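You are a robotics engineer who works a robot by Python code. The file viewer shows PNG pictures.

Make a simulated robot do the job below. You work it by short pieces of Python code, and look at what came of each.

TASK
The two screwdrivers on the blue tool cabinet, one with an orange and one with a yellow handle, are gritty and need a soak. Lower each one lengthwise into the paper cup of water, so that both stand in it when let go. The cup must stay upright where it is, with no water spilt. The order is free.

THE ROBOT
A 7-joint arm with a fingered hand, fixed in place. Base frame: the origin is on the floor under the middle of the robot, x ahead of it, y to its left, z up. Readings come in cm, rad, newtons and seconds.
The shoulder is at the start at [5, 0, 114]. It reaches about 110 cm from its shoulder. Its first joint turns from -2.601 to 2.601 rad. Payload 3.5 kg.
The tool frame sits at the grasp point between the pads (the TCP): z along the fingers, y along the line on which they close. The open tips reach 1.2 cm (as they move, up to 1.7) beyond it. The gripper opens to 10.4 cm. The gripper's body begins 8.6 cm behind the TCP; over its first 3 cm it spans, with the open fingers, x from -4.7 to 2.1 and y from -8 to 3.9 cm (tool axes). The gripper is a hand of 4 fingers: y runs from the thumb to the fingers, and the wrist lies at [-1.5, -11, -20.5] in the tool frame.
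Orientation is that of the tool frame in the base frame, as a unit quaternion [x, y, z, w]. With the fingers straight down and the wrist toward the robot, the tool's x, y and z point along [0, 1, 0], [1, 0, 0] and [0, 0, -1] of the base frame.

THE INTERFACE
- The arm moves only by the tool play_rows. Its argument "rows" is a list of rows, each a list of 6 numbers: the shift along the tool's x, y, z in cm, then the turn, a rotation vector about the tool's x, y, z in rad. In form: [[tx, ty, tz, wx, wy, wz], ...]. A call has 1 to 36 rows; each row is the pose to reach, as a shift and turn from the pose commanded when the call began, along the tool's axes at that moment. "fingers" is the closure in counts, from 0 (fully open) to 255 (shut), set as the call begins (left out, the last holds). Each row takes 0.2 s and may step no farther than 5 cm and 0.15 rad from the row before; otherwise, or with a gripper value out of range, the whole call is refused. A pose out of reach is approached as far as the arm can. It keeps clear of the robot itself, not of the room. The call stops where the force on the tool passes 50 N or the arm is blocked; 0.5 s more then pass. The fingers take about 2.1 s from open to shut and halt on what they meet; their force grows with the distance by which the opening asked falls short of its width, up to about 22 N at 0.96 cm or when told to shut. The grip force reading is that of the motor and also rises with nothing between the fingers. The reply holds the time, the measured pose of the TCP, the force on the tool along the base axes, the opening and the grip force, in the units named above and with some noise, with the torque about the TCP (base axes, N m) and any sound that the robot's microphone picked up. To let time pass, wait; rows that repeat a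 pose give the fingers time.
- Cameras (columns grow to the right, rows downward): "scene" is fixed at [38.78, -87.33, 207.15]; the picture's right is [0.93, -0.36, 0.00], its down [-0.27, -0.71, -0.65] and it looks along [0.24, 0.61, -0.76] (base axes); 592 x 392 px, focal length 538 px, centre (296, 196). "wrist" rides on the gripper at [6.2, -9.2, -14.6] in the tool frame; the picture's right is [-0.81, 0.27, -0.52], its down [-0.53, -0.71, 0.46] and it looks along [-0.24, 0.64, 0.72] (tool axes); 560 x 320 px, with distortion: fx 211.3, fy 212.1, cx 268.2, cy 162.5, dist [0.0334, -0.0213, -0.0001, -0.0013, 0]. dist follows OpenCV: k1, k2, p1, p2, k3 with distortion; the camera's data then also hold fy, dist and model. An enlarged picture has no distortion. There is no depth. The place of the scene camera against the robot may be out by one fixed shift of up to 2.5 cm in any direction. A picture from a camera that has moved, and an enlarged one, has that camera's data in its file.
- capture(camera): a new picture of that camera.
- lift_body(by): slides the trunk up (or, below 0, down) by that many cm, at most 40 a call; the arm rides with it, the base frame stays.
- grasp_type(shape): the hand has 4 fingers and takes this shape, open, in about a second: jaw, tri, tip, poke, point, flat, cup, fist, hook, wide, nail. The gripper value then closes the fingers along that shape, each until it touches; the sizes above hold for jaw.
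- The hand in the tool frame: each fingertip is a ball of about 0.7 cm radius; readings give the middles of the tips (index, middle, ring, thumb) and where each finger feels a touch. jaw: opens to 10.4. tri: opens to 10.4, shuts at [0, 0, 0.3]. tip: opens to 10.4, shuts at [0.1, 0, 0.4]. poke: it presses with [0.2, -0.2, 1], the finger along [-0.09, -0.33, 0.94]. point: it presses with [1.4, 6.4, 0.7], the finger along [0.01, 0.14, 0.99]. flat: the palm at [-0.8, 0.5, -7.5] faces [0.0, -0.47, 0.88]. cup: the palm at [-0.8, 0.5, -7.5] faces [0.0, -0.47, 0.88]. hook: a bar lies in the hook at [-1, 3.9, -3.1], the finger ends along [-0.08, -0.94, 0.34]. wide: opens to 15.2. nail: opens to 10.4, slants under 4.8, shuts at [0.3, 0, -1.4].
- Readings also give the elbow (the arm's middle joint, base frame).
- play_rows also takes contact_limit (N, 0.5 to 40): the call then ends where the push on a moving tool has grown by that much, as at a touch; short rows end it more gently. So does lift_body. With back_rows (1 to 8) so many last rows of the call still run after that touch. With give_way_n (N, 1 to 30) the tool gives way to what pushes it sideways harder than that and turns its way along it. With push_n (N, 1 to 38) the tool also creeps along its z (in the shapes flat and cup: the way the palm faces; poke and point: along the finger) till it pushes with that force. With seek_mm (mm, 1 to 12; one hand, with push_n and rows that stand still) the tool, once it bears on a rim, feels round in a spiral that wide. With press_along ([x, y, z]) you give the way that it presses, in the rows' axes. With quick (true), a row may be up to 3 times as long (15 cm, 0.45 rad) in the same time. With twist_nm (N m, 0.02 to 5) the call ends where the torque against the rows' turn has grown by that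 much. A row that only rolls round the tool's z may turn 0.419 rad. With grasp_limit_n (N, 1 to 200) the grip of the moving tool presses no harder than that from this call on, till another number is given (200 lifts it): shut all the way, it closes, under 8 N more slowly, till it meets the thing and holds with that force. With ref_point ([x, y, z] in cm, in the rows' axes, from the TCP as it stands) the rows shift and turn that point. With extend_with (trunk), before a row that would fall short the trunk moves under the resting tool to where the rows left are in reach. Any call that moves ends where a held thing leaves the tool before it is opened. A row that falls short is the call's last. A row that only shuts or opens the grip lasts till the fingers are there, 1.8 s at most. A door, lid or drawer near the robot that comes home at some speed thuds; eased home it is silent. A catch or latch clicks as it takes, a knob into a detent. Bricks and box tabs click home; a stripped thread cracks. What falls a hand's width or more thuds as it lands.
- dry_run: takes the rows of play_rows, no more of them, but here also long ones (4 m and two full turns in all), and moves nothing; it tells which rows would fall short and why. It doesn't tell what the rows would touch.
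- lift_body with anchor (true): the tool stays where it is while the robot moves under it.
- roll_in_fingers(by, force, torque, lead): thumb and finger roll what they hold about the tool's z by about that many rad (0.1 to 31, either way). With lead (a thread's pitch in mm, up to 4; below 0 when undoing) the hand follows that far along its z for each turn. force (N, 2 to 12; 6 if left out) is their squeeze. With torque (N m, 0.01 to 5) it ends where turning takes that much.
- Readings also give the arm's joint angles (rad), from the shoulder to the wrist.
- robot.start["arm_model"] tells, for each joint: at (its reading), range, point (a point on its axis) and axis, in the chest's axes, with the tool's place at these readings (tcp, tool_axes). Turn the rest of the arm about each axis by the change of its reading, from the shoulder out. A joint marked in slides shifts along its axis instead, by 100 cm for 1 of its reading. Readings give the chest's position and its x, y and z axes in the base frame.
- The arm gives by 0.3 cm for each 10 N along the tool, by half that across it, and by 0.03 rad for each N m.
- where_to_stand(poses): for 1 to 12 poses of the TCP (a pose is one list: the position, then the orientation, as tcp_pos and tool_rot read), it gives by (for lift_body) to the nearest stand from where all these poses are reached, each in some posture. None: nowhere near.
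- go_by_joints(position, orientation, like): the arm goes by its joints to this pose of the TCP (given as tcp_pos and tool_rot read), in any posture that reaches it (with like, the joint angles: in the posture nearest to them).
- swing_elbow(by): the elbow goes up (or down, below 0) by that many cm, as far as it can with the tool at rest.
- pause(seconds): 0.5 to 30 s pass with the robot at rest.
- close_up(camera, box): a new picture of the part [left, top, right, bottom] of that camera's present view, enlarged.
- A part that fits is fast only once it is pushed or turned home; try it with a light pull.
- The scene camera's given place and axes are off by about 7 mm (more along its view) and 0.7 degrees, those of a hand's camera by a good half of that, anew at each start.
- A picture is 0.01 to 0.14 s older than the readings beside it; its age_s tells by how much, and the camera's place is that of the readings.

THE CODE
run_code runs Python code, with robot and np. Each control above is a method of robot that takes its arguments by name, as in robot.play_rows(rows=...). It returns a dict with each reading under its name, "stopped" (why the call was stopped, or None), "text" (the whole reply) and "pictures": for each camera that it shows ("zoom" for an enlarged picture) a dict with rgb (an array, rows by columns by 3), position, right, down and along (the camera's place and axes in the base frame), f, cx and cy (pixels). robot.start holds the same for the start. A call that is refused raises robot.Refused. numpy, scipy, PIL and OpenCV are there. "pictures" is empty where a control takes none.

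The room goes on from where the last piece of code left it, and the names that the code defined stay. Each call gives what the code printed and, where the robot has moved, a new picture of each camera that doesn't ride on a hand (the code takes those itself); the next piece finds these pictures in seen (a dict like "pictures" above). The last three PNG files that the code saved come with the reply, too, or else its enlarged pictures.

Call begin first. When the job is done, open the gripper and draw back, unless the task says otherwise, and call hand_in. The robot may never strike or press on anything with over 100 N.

Request:
begin()

```text
The code runs in /workdir/runs/start0.
t: 0.0
tcp_pos: [77.75, 8.84, 127.23]
tool_rot: [0.707, 0.707, 0.001, 0.0]
ft_force: [0.7, -0.6, -0.5]
moment: [0.01, 0.0, 0.05]
finger_gap: 10.4
grasp_force: 0.0
shape: jaw
fingertips: [[0.6, 5.83, 0.34], [-1.14, 5.93, 0.38], [-2.75, 5.83, 0.02], [-0.03, -5.91, 0.14]]
joint angles: [-0.119, 2.068, 0.154, 0.154, -0.073, -1.426, 0.106]
elbow: [57.8, 6.23, 142.9]
trunk travel left (down, up): [-62.5, 8.5]
chest position: [-0.08, 0.06, 113.88]
chest axes: [[1.0, -0.0004, 0.0002], [0.0004, 1.0, -0.0005], [-0.0002, 0.0005, 1.0]]
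at 0 s; pictures: scene
```

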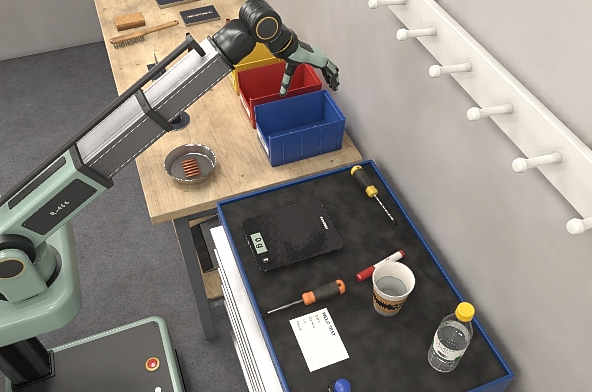

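```python
from PIL import Image
import json
print({k:v for k,v in robot.start.items() if k not in('pictures',)})
p=robot.start['pictures']
for k in p: print(k,{a:b for a,b in p[k].items() if a!='rgb'})
def save(pic,name,s=1):
    im=Image.fromarray(np.asarray(pic['rgb']).astype(np.uint8))
    if s!=1: im=im.resize((int(im.width*s),int(im.height*s)),Image.LANCZOS)
    im.save(name)
r=robot.capture(camera='wrist'); save(r['pictures']['wrist'],'w.png',2)
print({a:b for a,b in r['pictures']['wrist'].items() if a!='rgb'})
r=robot.close_up(camera='scene',box=[250,220,450,352]); z1=r['pictures']['zoom']; save(z1,'z1.png')
print({a:b for a,b in z1.items() if a!='rgb'}, z1['rgb'].shape)
r=robot.close_up(camera='scene',box=[320,150,440,240]); z2=r['pictures']['zoom']; save(z2,'z2.png')
print({a:b for a,b in z2.items() if a!='rgb'}, z2['rgb'].shape)
```

```text
{'stopped': None, 'text': 't: 0.0\ntcp_pos: [77.75, 8.84, 127.23]\ntool_rot: [0.707, 0.707, 0.001, 0.0]\nft_force: [0.7, -0.6, -0.5]\nmoment: [0.01, 0.0, 0.05]\nfinger_gap: 10.4\ngrasp_force: 0.0\nshape: jaw\nfingertips: [[0.6, 5.83, 0.34], [-1.14, 5.93, 0.38], [-2.75, 5.83, 0.02], [-0.03, -5.91, 0.14]]\njoint angles: [-0.119, 2.068, 0.154, 0.154, -0.073, -1.426, 0.106]\nelbow: [57.8, 6.23, 142.9]\ntrunk travel left (down, up): [-62.5, 8.5]\nchest position: [-0.08, 0.06, 113.88]\nchest axes: [[1.0, -0.0004, 0.0002], [0.0004, 1.0, -0.0005], [-0.0002, 0.0005, 1.0]]', 't': 0.0, 'tcp_pos': [77.75, 8.84, 127.23], 'tool_rot': [0.707, 0.707, 0.001, 0.0], 'ft_force': [0.7, -0.6, -0.5], 'moment': [0.01, 0.0, 0.05], 'finger_gap': 10.4, 'grasp_force': 0.0, 'shape': 'jaw', 'fingertips': [[0.6, 5.83, 0.34], [-1.14, 5.93, 0.38], [-2.75, 5.83, 0.02], [-0.03, -5.91, 0.14]], 'joint angles': [-0.119, 2.068, 0.154, 0.154, -0.073, -1.426, 0.106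], 'elbow': [57.8, 6.23, 142.9], 'trunk travel left (down, up)': [-62.5, 8.5], 'chest position': [-0.08, 0.06, 113.88], 'chest axes': [[1.0, -0.0004, 0.0002], [0.0004, 1.0, -0.0005], [-0.0002, 0.0005, 1.0]], 'arm_model': {'at': [-0.11886, 2.06804, 0.15411, 0.15411, -0.07243, -1.42611, 0.10594], 'range': [[-2.56563, 2.56563], [0.66323, 2.40855], [0.0, 0.24435], [0.0, 0.24435], [-2.86234, 2.86234], [-2.00713, 2.00713], [-3.00197, 3.00197]], 'point': [[5.02, -0.05, -12.94], [5.03, -0.06, 0.06], [42.92, 4.46, 20.77], [58.12, 6.27, 29.08], [58.12, 6.27, 29.08], [66.85, 7.31, 33.85], [70.76, 7.31, 28.65]], 'axis': [[-0.0002, 0.0005, -1.0], [0.1187, -0.9929, -0.0005], [0.8728, 0.104, 0.4769], [0.8728, 0.104, 0.4769], [0.8728, 0.104, 0.4769], [0.0841, -0.9945, 0.0631], [0.6017, 0.0002, -0.7987]], 'slides': [False, False, True, True, False, False, False], 'tcp': [77.89, 8.82, 13.32], 'tool_axes': [[0.0004, 1.0, 0.0006], [1.0, -0.0004, -0.0002], [-0.0002, 0.0006, -1.0]]}}
scene {'position': array([ 38.78, -87.33, 207.15]), 'right': array([ 0.9323, -0.3616,  0.    ]), 'down': array([-0.2735, -0.7051, -0.6542]), 'along': array([ 0.2366,  0.6099, -0.7563]), 'f': 538.5, 'cx': 296.0, 'cy': 196.0, 'age_s': 0.083}
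wrist {'position': array([ 68.65,  15.22, 141.8 ]), 'right': array([ 0.2754, -0.8104,  0.5172]), 'down': array([-0.7129, -0.5331, -0.4556]), 'along': array([ 0.645 , -0.2431, -0.7246]), 'f': 211.3, 'cx': 268.2, 'cy': 162.5, 'fy': 212.1, 'dist': array([ 0.0334, -0.0213, -0.0001, -0.0013,  0.    ]), 'model': 'radial', 'age_s': 0.049}
{'position': array([ 68.65,  15.22, 141.8 ]), 'right': array([ 0.2754, -0.8104,  0.5172]), 'down': array([-0.7129, -0.5331, -0.4556]), 'along': array([ 0.645 , -0.2431, -0.7246]), 'f': 211.3, 'cx': 268.2, 'cy': 162.5, 'fy': 212.1, 'dist': array([ 0.0334, -0.0213, -0.0001, -0.0013,  0.    ]), 'model': 'radial', 'age_s': 0.049}
{'position': array([ 38.78, -87.33, 207.15]), 'right': array([ 0.9323, -0.3616,  0.    ]), 'down': array([-0.2735, -0.7051, -0.6542]), 'along': array([ 0.2366,  0.6099, -0.7563]), 'f': 1594.0, 'cx': 136.2, 'cy': -70.4, 'age_s': 0.083} (392, 592, 3)
{'position': array([ 38.78, -87.33, 207.15]), 'right': array([ 0.9323, -0.3616,  0.    ]), 'down': array([-0.2735, -0.7051, -0.6542]), 'along': array([ 0.2366,  0.6099, -0.7563]), 'f': 2345.5, 'cx': -69.9, 'cy': 200.4, 'age_s': 0.083} (392, 592, 3)
at 0 s; pictures: w.png, z1.png, z2.png
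```

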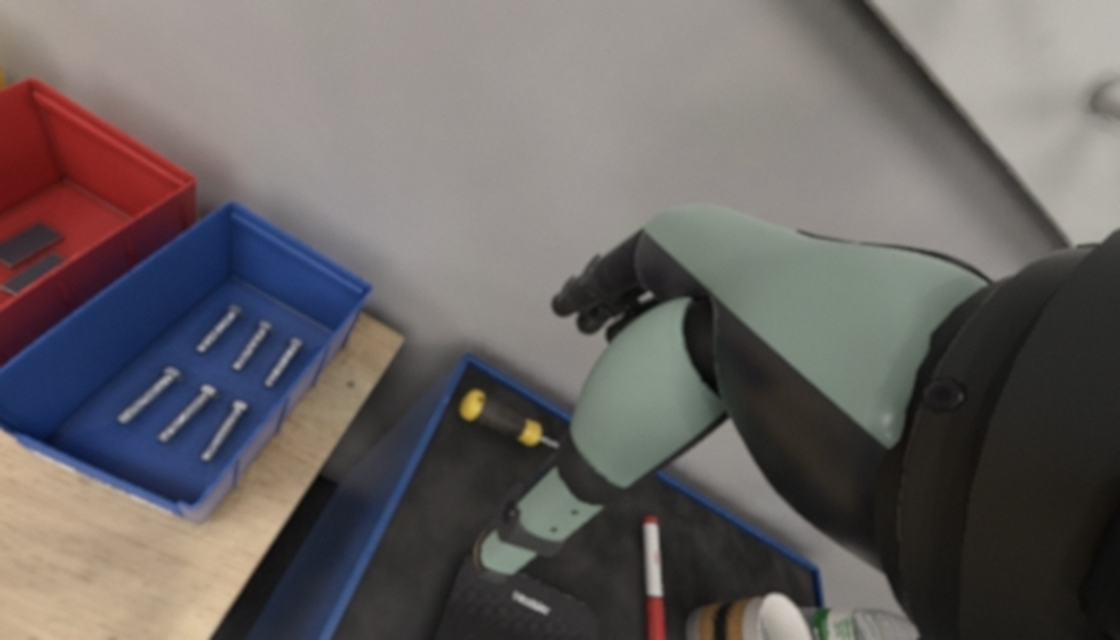

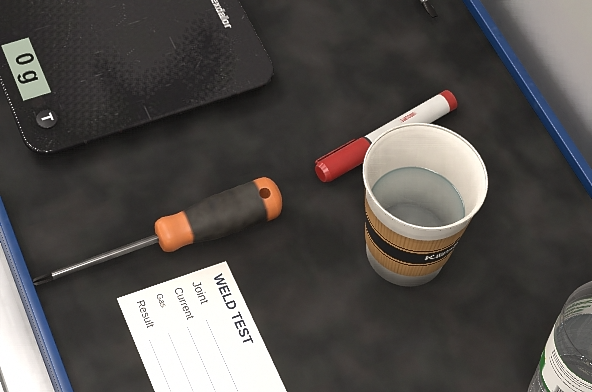

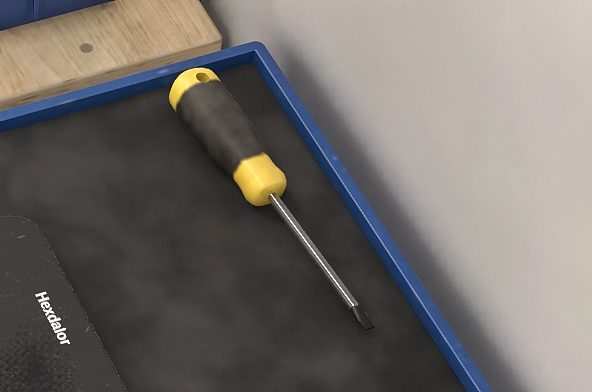

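```python
import cv2
from scipy.spatial.transform import Rotation as Rot
np.set_printoptions(precision=3,suppress=True)
w0=robot.capture(camera='wrist')['pictures']['wrist']
s0=robot.start['pictures']['scene']
def ray(pic,u,v):
    if 'dist' in pic and pic['dist'] is not None:
        K=np.array([[pic['f'],0,pic['cx']],[0,pic.get('fy',pic['f']),pic['cy']],[0,0,1.]])
        x,y=cv2.undistortPoints(np.array([[[u,v]]],float),K,np.array(pic['dist'],float))[0,0]
    else:
        x=(u-pic['cx'])/pic['f'];y=(v-pic['cy'])/pic.get('fy',pic['f'])
    d=np.array(pic['along'])+x*np.array(pic['right'])+y*np.array(pic['down'])
    return np.array(pic['position'],float),d/np.linalg.norm(d)
def onz(pic,u,v,z):
    o,d=ray(pic,u,v);return o+d*(z-o[2])/d[2]
def tri(*rs):
    A=np.zeros((3,3));b=np.zeros(3)
    for o,d in rs:
        M=np.eye(3)-np.outer(d,d);A+=M;b+=M@o
    p=np.linalg.solve(A,b)
    return p,[float(np.linalg.norm(np.cross(p-o,d))) for o,d in rs]
def proj(pic,P):
    q=np.array(P,float)-pic['position']
    x=q@pic['right']/(q@pic['along']);y=q@pic['down']/(q@pic['along'])
    if 'dist' in pic and pic['dist'] is not None:
        k1,k2,p1,p2,k3=pic['dist'];r2=x*x+y*y;f=1+k1*r2+k2*r2*r2+k3*r2**3
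        x,y=x*f+2*p1*x*y+p2*(r2+2*x*x),y*f+p1*(r2+2*y*y)+2*p2*x*y
    return np.array([pic['cx']+pic['f']*x,pic['cy']+pic.get('fy',pic['f'])*y])
print('corner',tri(ray(w0,468/2,355/2),ray(z2,259,44)))
print('yellow front',tri(ray(w0,541/2,438/2),ray(z2,272,195)))
print('marker end',tri(ray(w0,651/2,518/2),ray(z1,452,98)))
print('hexdalor',tri(ray(w0,531/2,603/2),ray(z2,52,318)))
print('bench corner',tri(ray(w0,403/2,338/2),ray(z2,221,40)))
print('bench screw',tri(ray(w0,350/2,383/2),ray(z2,86,48)))
print('near corner',tri(ray(w0,819/2,570/2),ray(s0,513,375)))
```

```text
corner (array([98.724,  7.071, 96.089]), [0.12508191899799526, 0.12508191899800747])
yellow front (array([93.175, -5.792, 96.986]), [0.05698616492157803, 0.05698616492158446])
marker end (array([ 91.437, -25.103,  96.4  ]), [0.004492919032556077, 0.004492919032588855])
hexdalor (array([76.496, -9.934, 97.253]), [0.07046255082610017, 0.07046255082607887])
bench corner (array([100.562,  14.95 ,  88.417]), [0.10068592905920179, 0.1006859290592175])
bench screw (array([91.076, 17.266, 88.925]), [0.09078338706074526, 0.09078338706074336])
near corner (array([ 98.16 , -61.194,  96.484]), [0.11185534380685003, 0.11185534380684956])
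at 0 s; pictures: none, as the robot has not moved
```

```python
print('Y butt',onz(z2,190,78,96.7),'front',onz(z2,272,195,96.7),'tip',onz(z2,368,325,95.6))
print('O butt',onz(z1,279,195,96.7),'front',onz(z1,160,238,96.7),'tip',onz(z1,34,282,95.6))
print('cup bottom front',onz(z1,405,287,95))
for z in (104,105,106,107,108):
    pts=[onz(z1,*q,z) for q in [(363,170),(488,182),(425,123),(425,229)]]
    print(z,np.mean(pts,0),np.linalg.norm(pts[0]-pts[1]),np.linalg.norm(pts[2]-pts[3]))
for n,q in dict(c1=(218,204),c2=(371,161),c3=(513,375),bottle=(445,362),scale1=(243,222),scale2=(322,200),scale3=(343,244),scale4=(262,271),marker1=(358,277),marker2=(404,253)).items(): print(n,onz(s0,*q,96))
print(onz(s0,465,310,116))
r=robot.close_up(camera='scene',box=[350,250,450,330]); z3=r['pictures']['zoom']; save(z3,'z3.png',2)
r=robot.close_up(camera='scene',box=[260,265,360,330]); z4=r['pictures']['zoom']; save(z4,'z4.png',2)
save(s0,'s0.png',2)
```

```text
Y butt [92.949  5.45  96.7  ] front [93.381 -5.558 96.7  ] tip [ 94.64  -16.127  95.6  ]
O butt [ 73.832 -28.595  96.7  ] front [ 63.501 -28.772  96.7  ] tip [ 53.187 -28.245  95.6  ]
cup bottom front [ 80.075 -38.789  95.   ]
104 [ 82.518 -34.903 104.   ] 9.368027409232845 9.401162991601675
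105 [ 82.094 -35.411 105.   ] 9.277207948164163 9.310022293670478
106 [ 81.67  -35.919 106.   ] 9.186388487095506 9.218881595739296
107 [ 81.246 -36.427 107.   ] 9.095569026026844 9.127740897808117
108 [ 80.822 -36.936 108.   ] 9.004749564958173 9.036600199876927
c1 [52.927  7.247 96.   ]
c2 [98.611  6.938 96.   ]
c3 [ 98.293 -61.099  96.   ]
bottle [ 86.38  -53.393  96.   ]
scale1 [57.35  -1.071 96.   ]
scale2 [79.607 -1.582 96.   ]
scale3 [ 78.839 -16.994  96.   ]
scale4 [ 57.096 -17.219  96.   ]
marker1 [ 78.158 -27.222  96.   ]
marker2 [ 91.912 -25.027  96.   ]
[ 86.789 -51.967 116.   ]
at 0 s; pictures: z3.png, z4.png, s0.png
```

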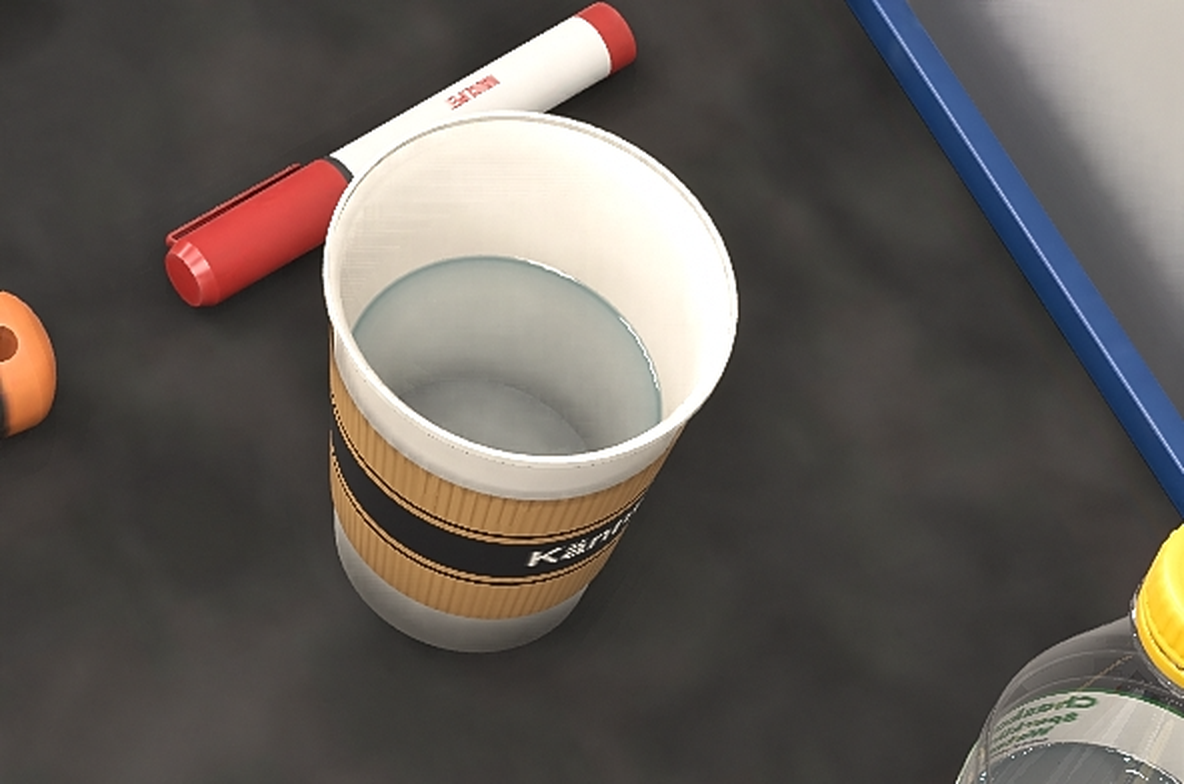

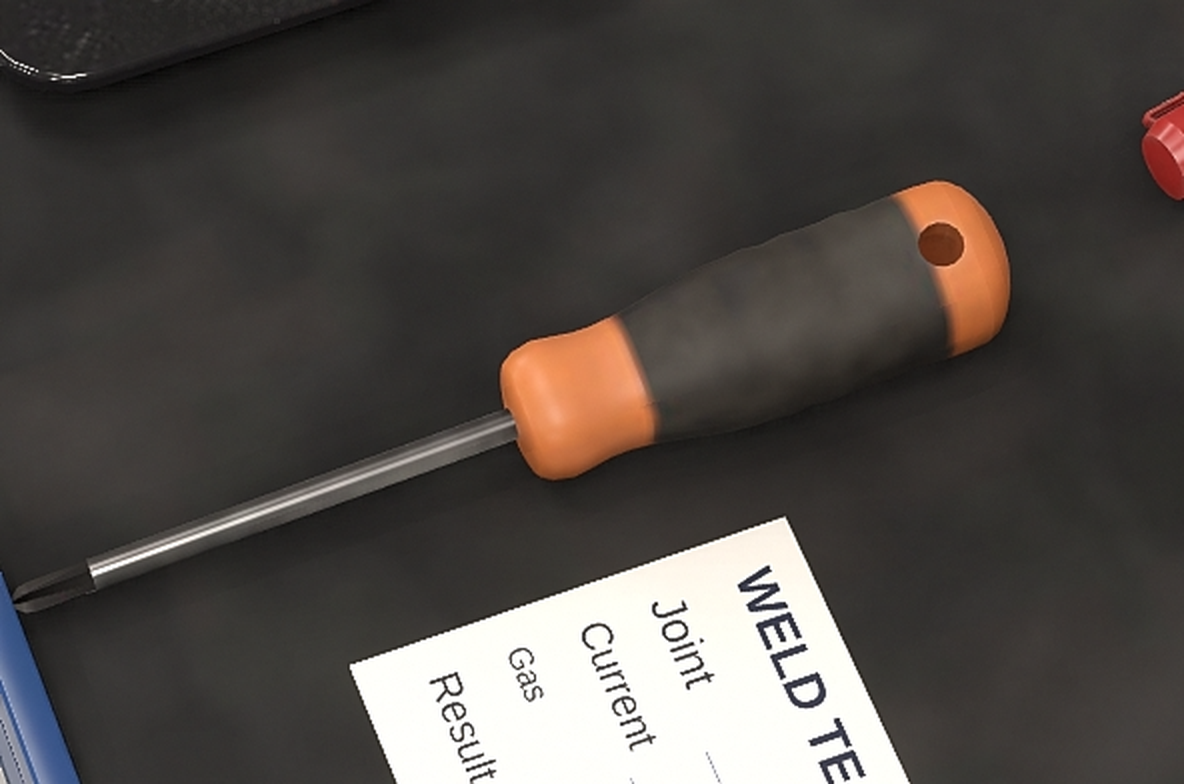

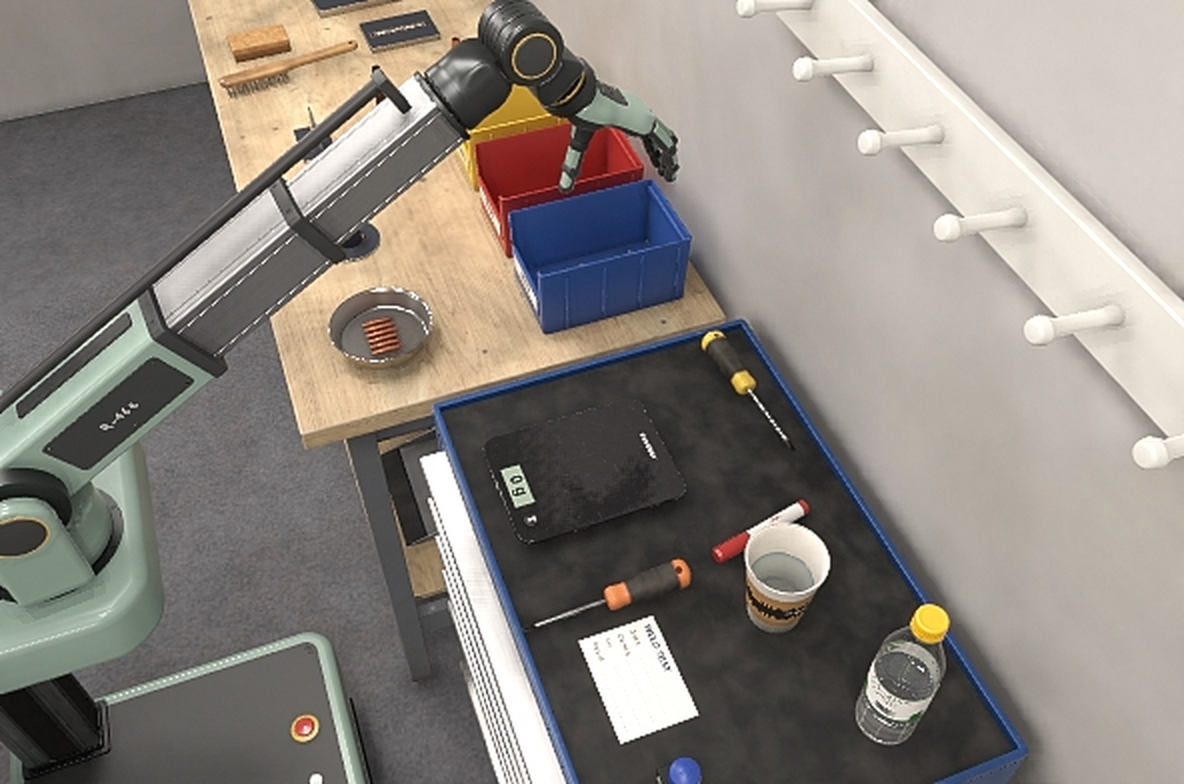

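```python
def onx(pic,u,v,x):
    o,d=ray(pic,u,v);return o+d*(x-o[0])/d[0]
for b,t in [((1115,317),(1040,329)),((1018,217),(948,228)),((935,133),(870,142)),((866,63),(804,69))]:
    B=onx(s0,b[0]/2,b[1]/2,100);print(B,onz(s0,t[0]/2,t[1]/2,B[2]))
print(tri(ray(w0,1105/2,98/2),ray(s0,1115/2,317/2)),tri(ray(w0,1105/2,98/2),ray(s0,1018/2,217/2)))
S={'r':robot.start}
def pose(r=None):
    r=r or S['r'];return np.array(r['tcp_pos'],float),Rot.from_quat(r['tool_rot'])
def mkrows(P0,R0,way,step=3.0,astep=0.1):
    rows=[];Pa,Ra=P0,R0
    for P,R in way:
        P=np.array(P,float);rv=(Ra.inv()*R).as_rotvec()
        n=max(1,int(np.ceil(max(np.linalg.norm(P-Pa)/step,np.linalg.norm(rv)/astep))))
        for i in range(1,n+1):
            p=Pa+(P-Pa)*i/n;q=Ra*Rot.from_rotvec(rv*i/n)
            rows.append([float(x) for x in list(R0.inv().apply(p-P0))+list((R0.inv()*q).as_rotvec())])
        Pa,Ra=P,R
    return rows
def brief(r):
    print({k:r[k] for k in ('t','stopped','tcp_pos','tool_rot','ft_force','moment','finger_gap','grasp_force','joint angles') if k in r})
    ex=[l for l in r['text'].split('\n') if l.split(':')[0] not in ('t','tcp_pos','tool_rot','ft_force','moment','finger_gap','grasp_force','joint angles','shape','elbow','chest axes','chest position','trunk travel left (down, up)')]
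    print('   ',' | '.join(ex))
def move(P,R=None,step=3.0,astep=0.1,via=(),quiet=False,**kw):
    P0,R0=pose();R=R0 if R is None else R
    rows=mkrows(P0,R0,list(via)+[(P,R)],step,astep)
    assert len(rows)<=36,len(rows)
    r=robot.play_rows(rows=rows,**kw);S['r']=r
    if not quiet: brief(r)
    return r
def dry(way,step=6,astep=0.2):
    P0,R0=pose();r=robot.dry_run(rows=mkrows(P0,R0,way,step,astep));print(r['text']);return r
def grip(c,n=3,**kw):
    r=robot.play_rows(rows=[[0]*6]*n,fingers=c,**kw);S['r']=r;brief(r);return r
def frame(x,z):
    x=np.array(x,float);x/=np.linalg.norm(x);z=np.array(z,float);z-=x*(x@z);z/=np.linalg.norm(z)
    return Rot.from_matrix(np.column_stack([x,np.cross(z,x),z]))
def zoom(cam,box,name=None,s=2):
    z=robot.close_up(camera=cam,box=[int(round(b)) for b in box])['pictures']['zoom']
    if name: save(z,name,s)
    return z
def cap(cam,name=None,s=2):
    z=robot.capture(camera=cam)['pictures'][cam]
    if name: save(z,name,s)
    return z
Rdef=frame([0,1,0],[0,0,-1]);Ror=frame([1,0,0],[0,0,-1])
dry([([88,0,112],Rdef),([93.2,1,97],Rdef)])
dry([([69,-28.7,120],Ror),([69,-28.7,97],Ror)])
```

```text
[100.    -45.553 145.726] [ 93.564 -44.495 145.726]
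[100.    -32.551 145.912] [ 93.466 -31.588 145.912]
[100.    -19.468 145.962] [ 93.519 -18.469 145.962]
[100.     -6.782 146.027] [ 93.578  -5.463 146.027]
(array([115.752, -30.387, 142.28 ]), [11.688561701268677, 11.688561701268648]) (array([109.809, -21.58 , 143.81 ]), [7.242655162762132, 7.242655162762109])
every row is in reach
fingertips at the last pose, as now bent (base frame): [[99.1, 1.6, 96.7], [99.2, -0.1, 96.6], [99.2, -1.8, 97.0], [87.4, 1.0, 96.8]]
every row is in reach
fingertips at the last pose, as now bent (base frame): [[69.7, -34.5, 96.8], [68.0, -34.6, 96.7], [66.3, -34.6, 97.1], [69.1, -22.8, 96.9]]
at 0 s; pictures: scene
```

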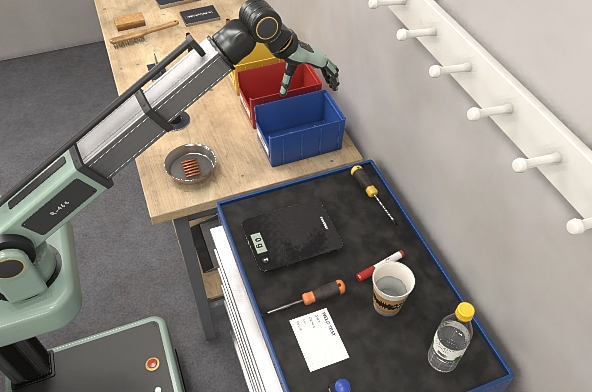

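```python
r=move([69,-28.7,120],Ror,step=2.5,astep=0.08)
w1=cap('wrist','w.png')
```

```text
{'t': 4.5, 'stopped': None, 'tcp_pos': [69.1, -28.83, 119.82], 'tool_rot': [1.0, 0.0, 0.001, 0.0], 'ft_force': [0.3, -0.1, -1.4], 'moment': [0.0, 0.03, 0.0], 'finger_gap': 10.4, 'grasp_force': 0.2, 'joint angles': [0.276, 1.957, 0.15, 0.15, -0.625, -1.717, 1.122]}
    fingertips: [[0.6, 5.83, 0.34], [-1.14, 5.93, 0.38], [-2.75, 5.83, 0.02], [-0.03, -5.91, 0.14]] | joints allow a turn about the tool's z of: [0.524, -2.094]
at 5 s; pictures: scene, w.png
```

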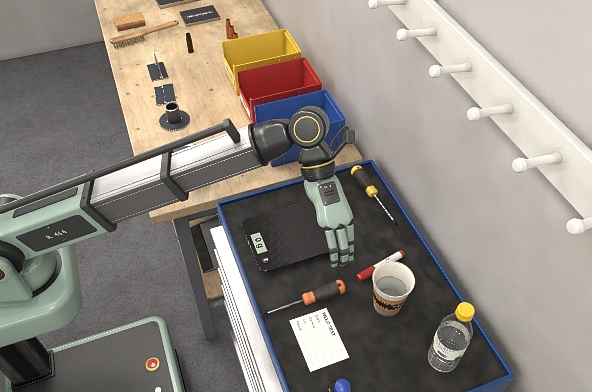

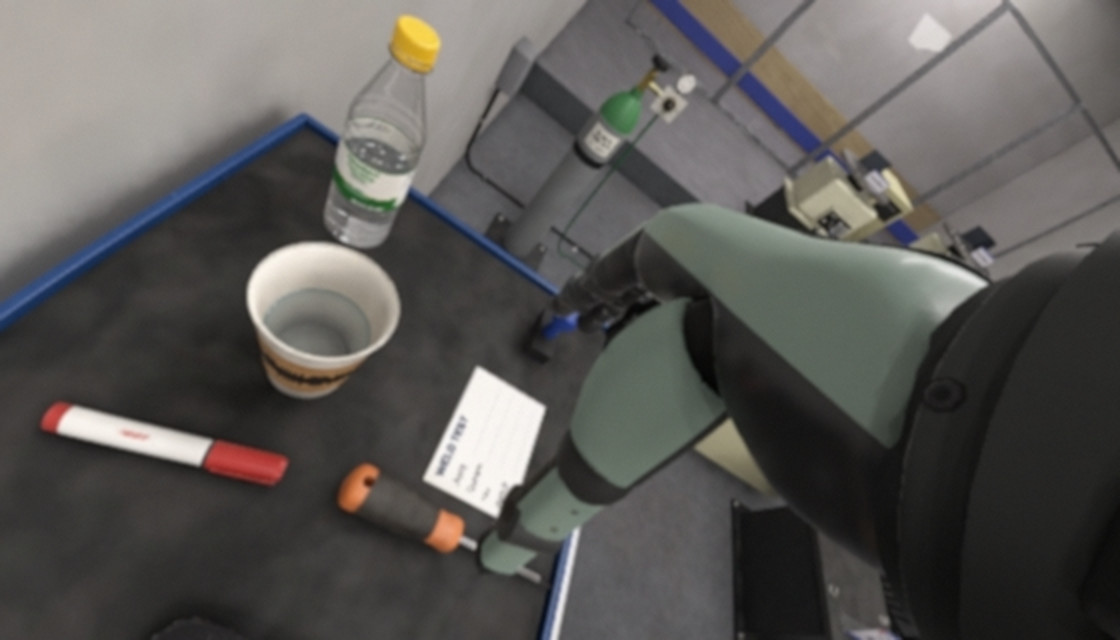

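```python
a1=zoom('wrist',[100,100,240,200],'a1.png')
a2=zoom('wrist',[150,170,300,300],'a2.png')
a3=zoom('scene',[305,220,380,280],'a3.png')
for a in (a1,a2,a3): print(a['rgb'].shape,a['f'],a['cx'],a['cy'])
P,R=pose()
for t in S['r']['fingertips']: print(proj(a3,P+R.apply(t))*2, proj(w1,P+R.apply(t))*2)
```

```text
(318, 560, 3) 677.5 590.4 198.7
(318, 560, 3) 524.4 385.6 -18.5
(392, 592, 3) 3518.2 -7.8 -156.8
[635.309 468.839] [556.466 304.731]
[532.053 510.516] [582.617 321.726]
[431.801 524.339] [609.914 336.166]
[293.652 -93.453] [489.399 549.34 ]
at 5 s; pictures: a1.png, a2.png, a3.png
```

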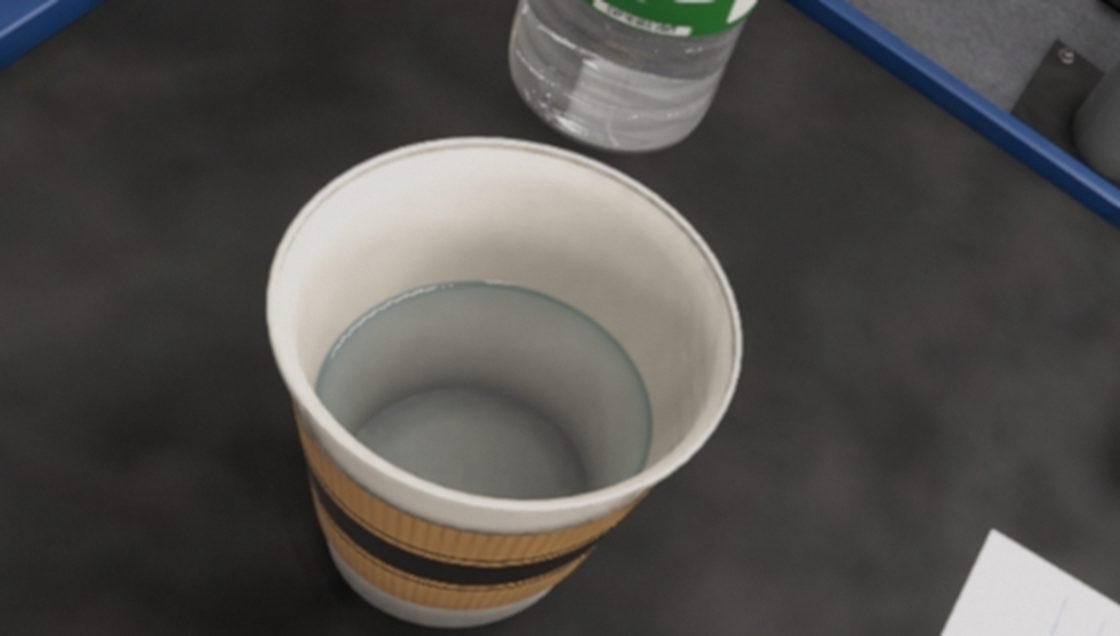

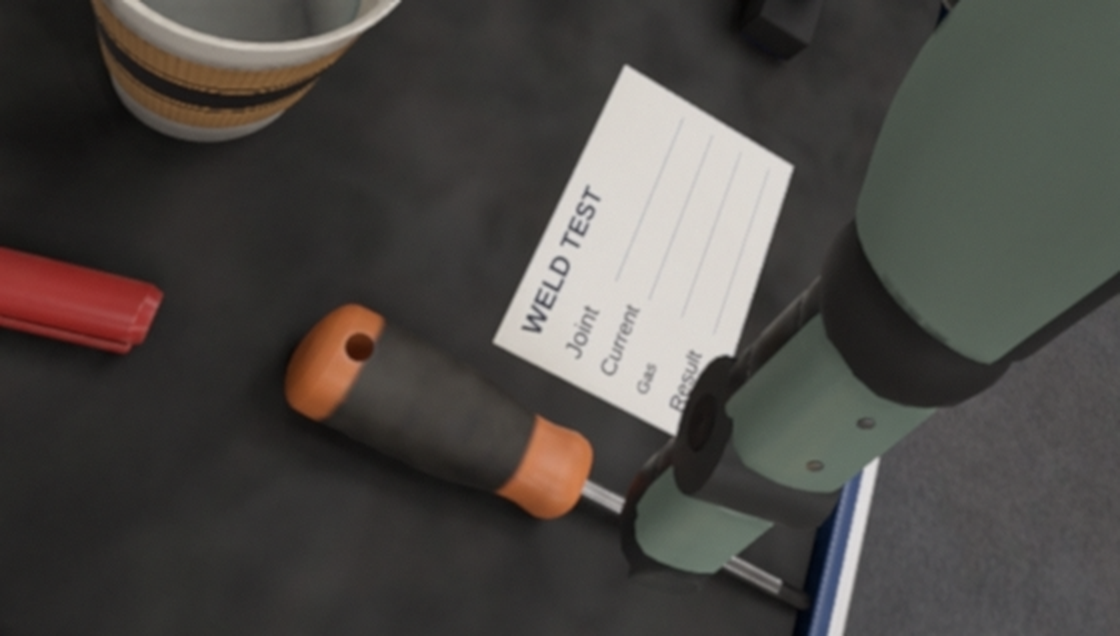

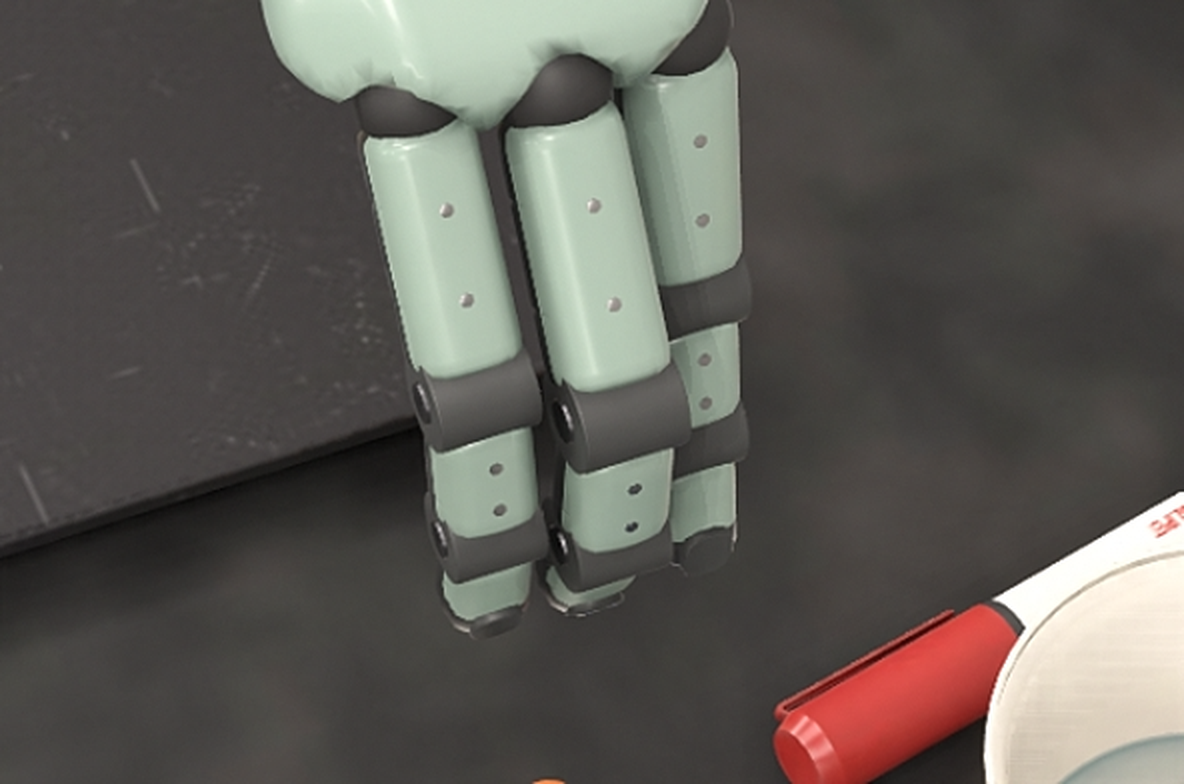

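```python
def Rz(deg): return Rot.from_euler('z',deg,degrees=True)
views=[]
def snap(tag):
    r=robot.capture(camera='wrist');w=r['pictures']['wrist'];S['r']=r if 'tcp_pos' in r else S['r']
    P,R=pose()
    def zz(C,rad):
        c=proj(w,C);dist=np.linalg.norm(np.array(C)-w['position']);h=max(211*rad/dist*1.2,27)
        box=[max(0,c[0]-h*1.5),max(0,c[1]-h),min(560,c[0]+h*1.5),min(320,c[1]+h)]
        if box[2]-box[0]<20 or box[3]-box[1]<20: return None
        return zoom('wrist',box)
    v=dict(tag=tag,P=P,R=R,w=w,card=zz([64,-37.5,95],8),cup=zz([81,-35,104],7),sd=zz([66,-27.5,96],8))
    views.append(v);return v
snap('a')
move([62,-30,114],Ror,quiet=True);snap('b')
move([60,-38,112],Rz(25)*Ror,quiet=True);snap('c')
move([58,-44,118],Rz(60)*Ror,quiet=True);snap('d')
brief(S['r'])
def sheet(pics,name,cols=2):
    ims=[np.asarray(p['rgb']).astype(np.uint8) for p in pics if p is not None]
    H=max(i.shape[0] for i in ims);W=max(i.shape[1] for i in ims);n=-(-len(ims)//cols)
    out=np.zeros((H*n,W*cols,3),np.uint8)
    for k,i in enumerate(ims): out[(k//cols)*H:(k//cols)*H+i.shape[0],(k%cols)*W:(k%cols)*W+i.shape[1]]=i
    Image.fromarray(out).save(name)
sheet([v['w'] for v in views],'a1.png');sheet([v['card'] for v in views],'a2.png');sheet([v['cup'] for v in views],'a3.png')
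```

```text
{'t': 9.5, 'stopped': None, 'tcp_pos': [57.98, -43.78, 118.11], 'tool_rot': [0.867, 0.498, -0.002, 0.001], 'ft_force': [-0.4, -0.7, 0.9], 'moment': [-0.04, -0.01, 0.01], 'finger_gap': 10.4, 'grasp_force': 0.1, 'joint angles': [0.744, 1.97, 0.115, 0.115, 0.127, -1.337, -0.204]}
    fingertips: [[0.6, 5.83, 0.34], [-1.14, 5.93, 0.38], [-2.75, 5.83, 0.02], [-0.03, -5.91, 0.14]] | joints allow a turn about the tool's z of: [1.745, -0.873]
at 10 s; pictures: scene, a1.png, a2.png, a3.png
```

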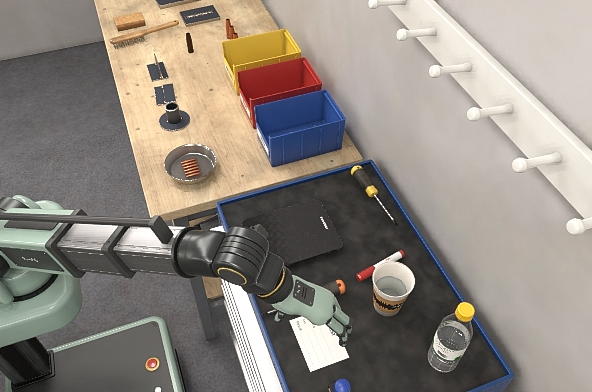

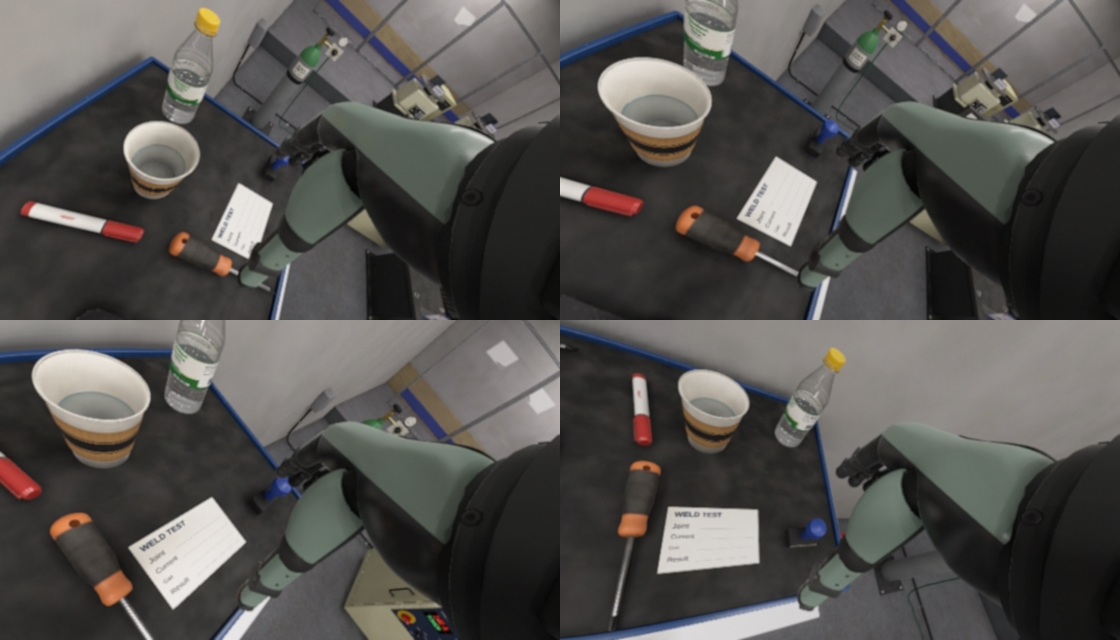

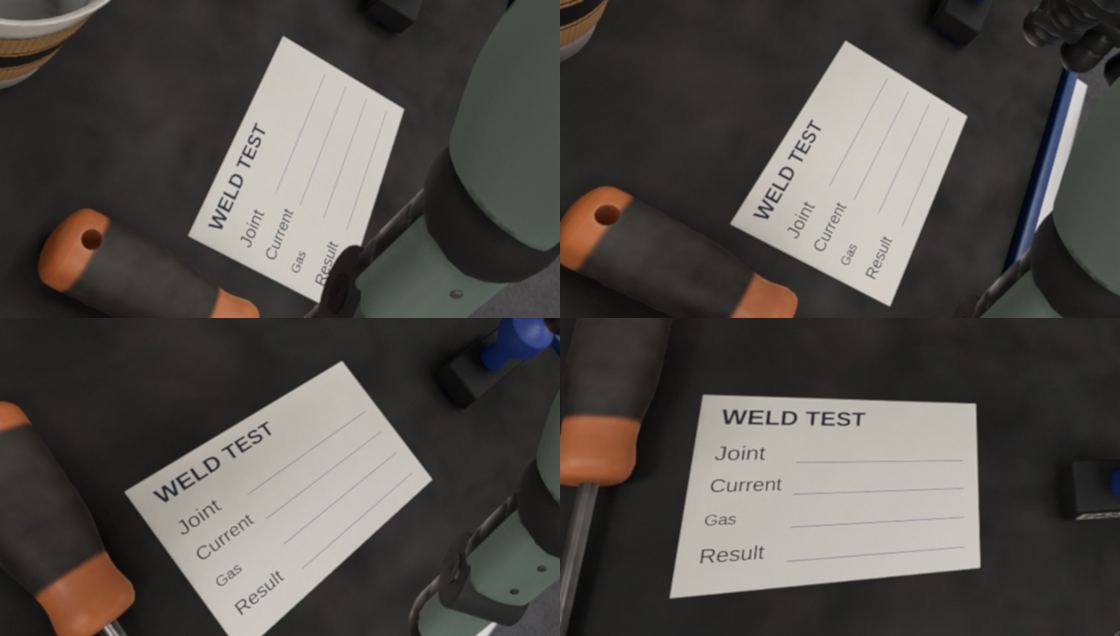

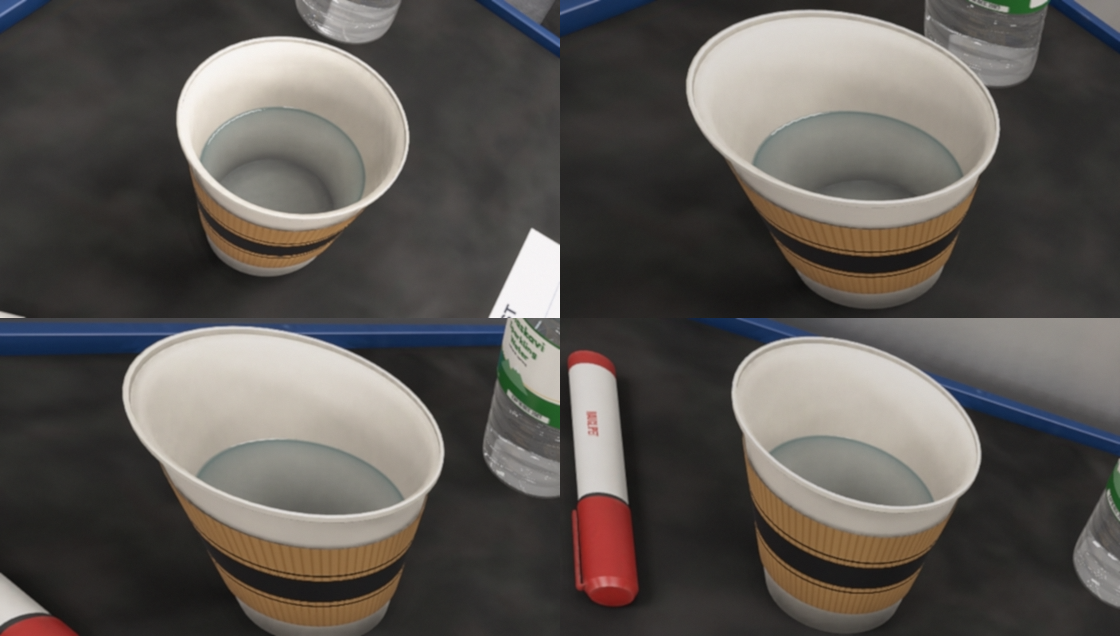

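```python
cobs={'TL':[(0,188,237),(1,730-560,224),(2,124,492-318),(3,703-560,394-318)],
'TR':[(0,283,36),(1,846-560,40),(2,342,361-318),(3,976-560,404-318)],
'BR':[(0,404,108),(1,967-560,116),(2,433,479-318),(3,980-560,568-318)],
'BL':[(1,890-560,306),(3,669-560,598-318)],
'hole':[(0,91,239),(1,607-560,215)]}
for k,o in cobs.items(): print(k,tri(*[ray(views[i]['card'],u,v) for i,u,v in o]))
move([80,-12,118],Rz(60)*Ror,quiet=True)
move([86,-18,112],Rz(75)*Ror,quiet=True)
def snap2(tag,targets):
    w=cap('wrist');P,R=pose();v=dict(tag=tag,P=P,R=R,w=w)
    for n,(C,rad) in targets.items():
        c=proj(w,C);dist=np.linalg.norm(np.array(C)-w['position']);h=max(211*rad/dist*1.2,27)
        box=[max(0,c[0]-h*1.5),max(0,c[1]-h),min(560,c[0]+h*1.5),min(320,c[1]+h)]
        v[n]=zoom('wrist',box) if (box[2]-box[0]>20 and box[3]-box[1]>20) else None
    views.append(v);return v
v=snap2('e',dict(y=([93,-4,96],11)))
move([87,-7,110],Rdef,quiet=True)
v=snap2('f',dict(y=([93,-2,96],11)))
brief(S['r'])
sheet([v['w'] for v in views[4:]],'a1.png')
save(views[4]['y'],'a2.png',2);save(views[5]['y'],'a3.png',2)
```

```text
TL (array([ 67.328, -31.23 ,  96.738]), [0.299312998980356, 0.11989885237110945, 0.09652962005642418, 0.32614835313619317])
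TR (array([ 67.285, -43.783,  96.762]), [0.2358088400331232, 0.11641988008274051, 0.04209332263693677, 0.29347936650980605])
BR (array([ 58.427, -43.763,  96.79 ]), [0.1899690534038173, 0.15907384613929604, 0.09026546844558644, 0.25720645138438947])
BL (array([ 58.492, -31.29 ,  96.784]), [0.2014713415446503, 0.2014713415446449])
hole (array([ 71.556, -28.33 ,  99.548]), [0.08838865082347996, 0.08838865082348545])
{'t': 15.4, 'stopped': None, 'tcp_pos': [86.87, -6.86, 109.74], 'tool_rot': [0.707, 0.707, 0.0, 0.002], 'ft_force': [-0.6, 0.8, 0.2], 'moment': [0.02, -0.01, -0.02], 'finger_gap': 10.4, 'grasp_force': 0.0, 'joint angles': [0.119, 1.796, 0.166, 0.166, 0.077, -1.15, -0.127]}
    fingertips: [[0.6, 5.83, 0.34], [-1.14, 5.93, 0.38], [-2.75, 5.83, 0.02], [-0.03, -5.91, 0.14]] | joints allow a turn about the tool's z of: [1.92, -1.047]
at 15 s; pictures: scene, a1.png, a2.png, a3.png
```

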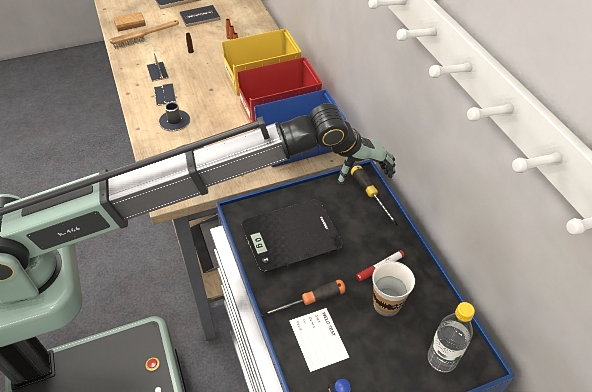

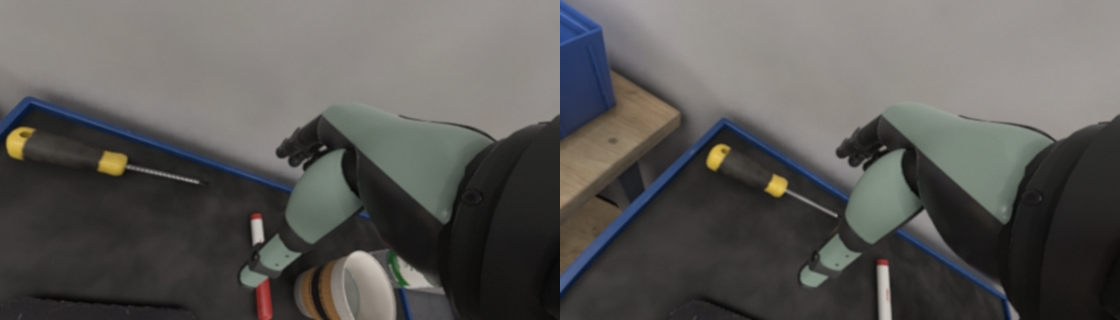

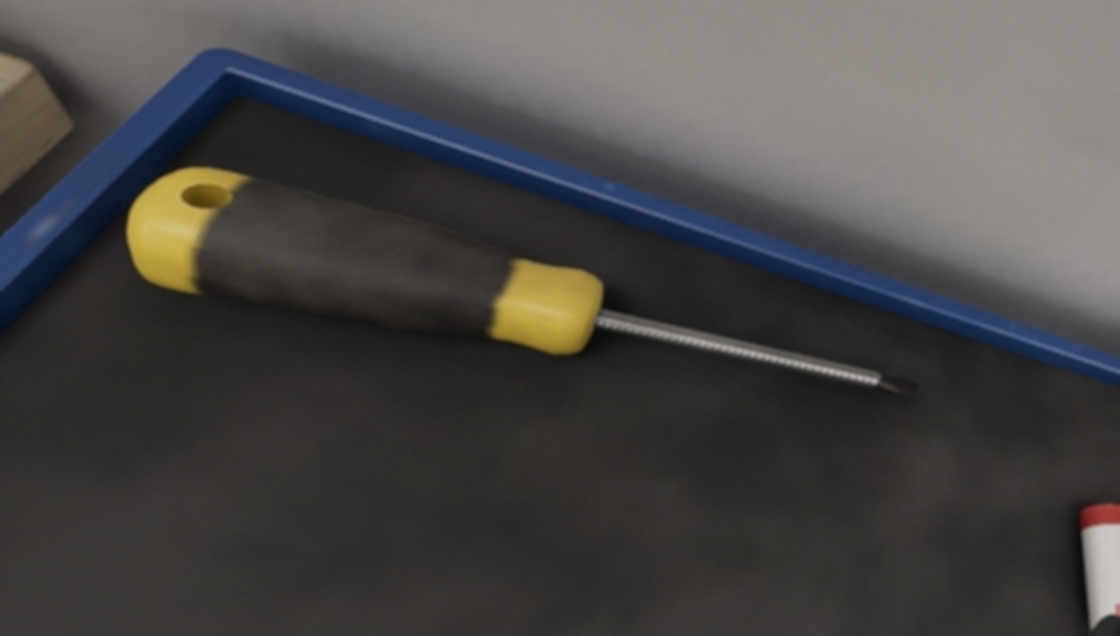

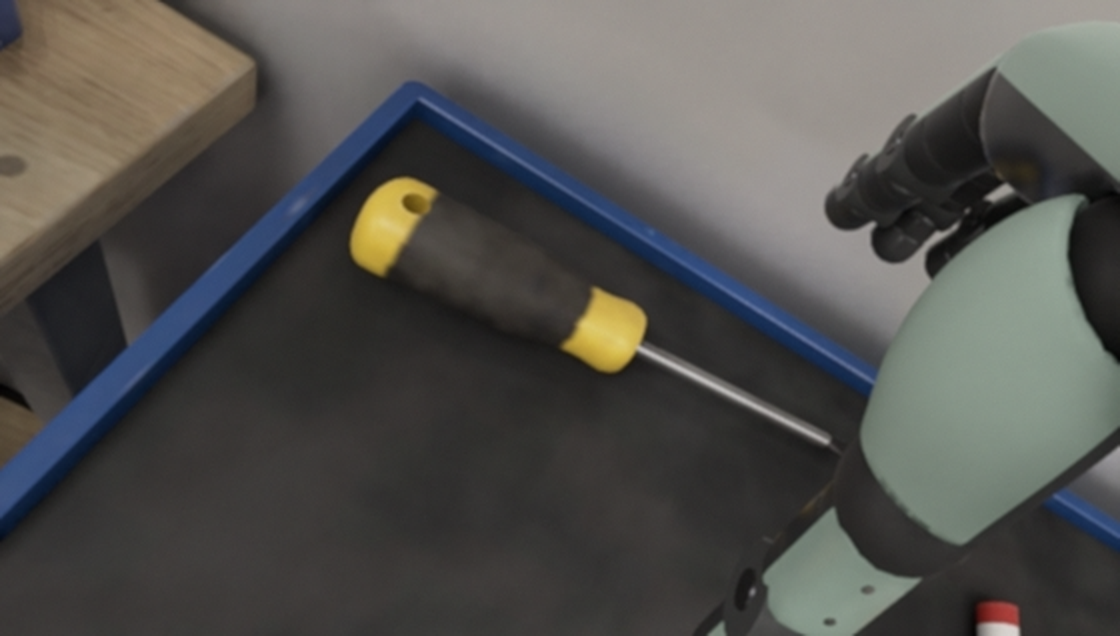

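```python
z5=zoom('scene',[275,295,395,385],'a1.png')
z6=zoom('scene',[320,135,420,200],'a2.png')
P,R=pose();Pf,Rf=P,R;ftf=S['r']['fingertips']
for t in ftf: print(proj(z6,P+R.apply(t))*2, proj(views[5]['y'],P+R.apply(t))*2)
save(views[3]['sd'],'a3.png',2)
```

```text
[697.405 356.036] [830.037 217.459]
[738.851 410.926] [879.1   248.883]
[771.874 451.892] [930.17  275.724]
[207.231 516.936] [703.141 677.194]
at 15 s; pictures: a1.png, a2.png, a3.png
```

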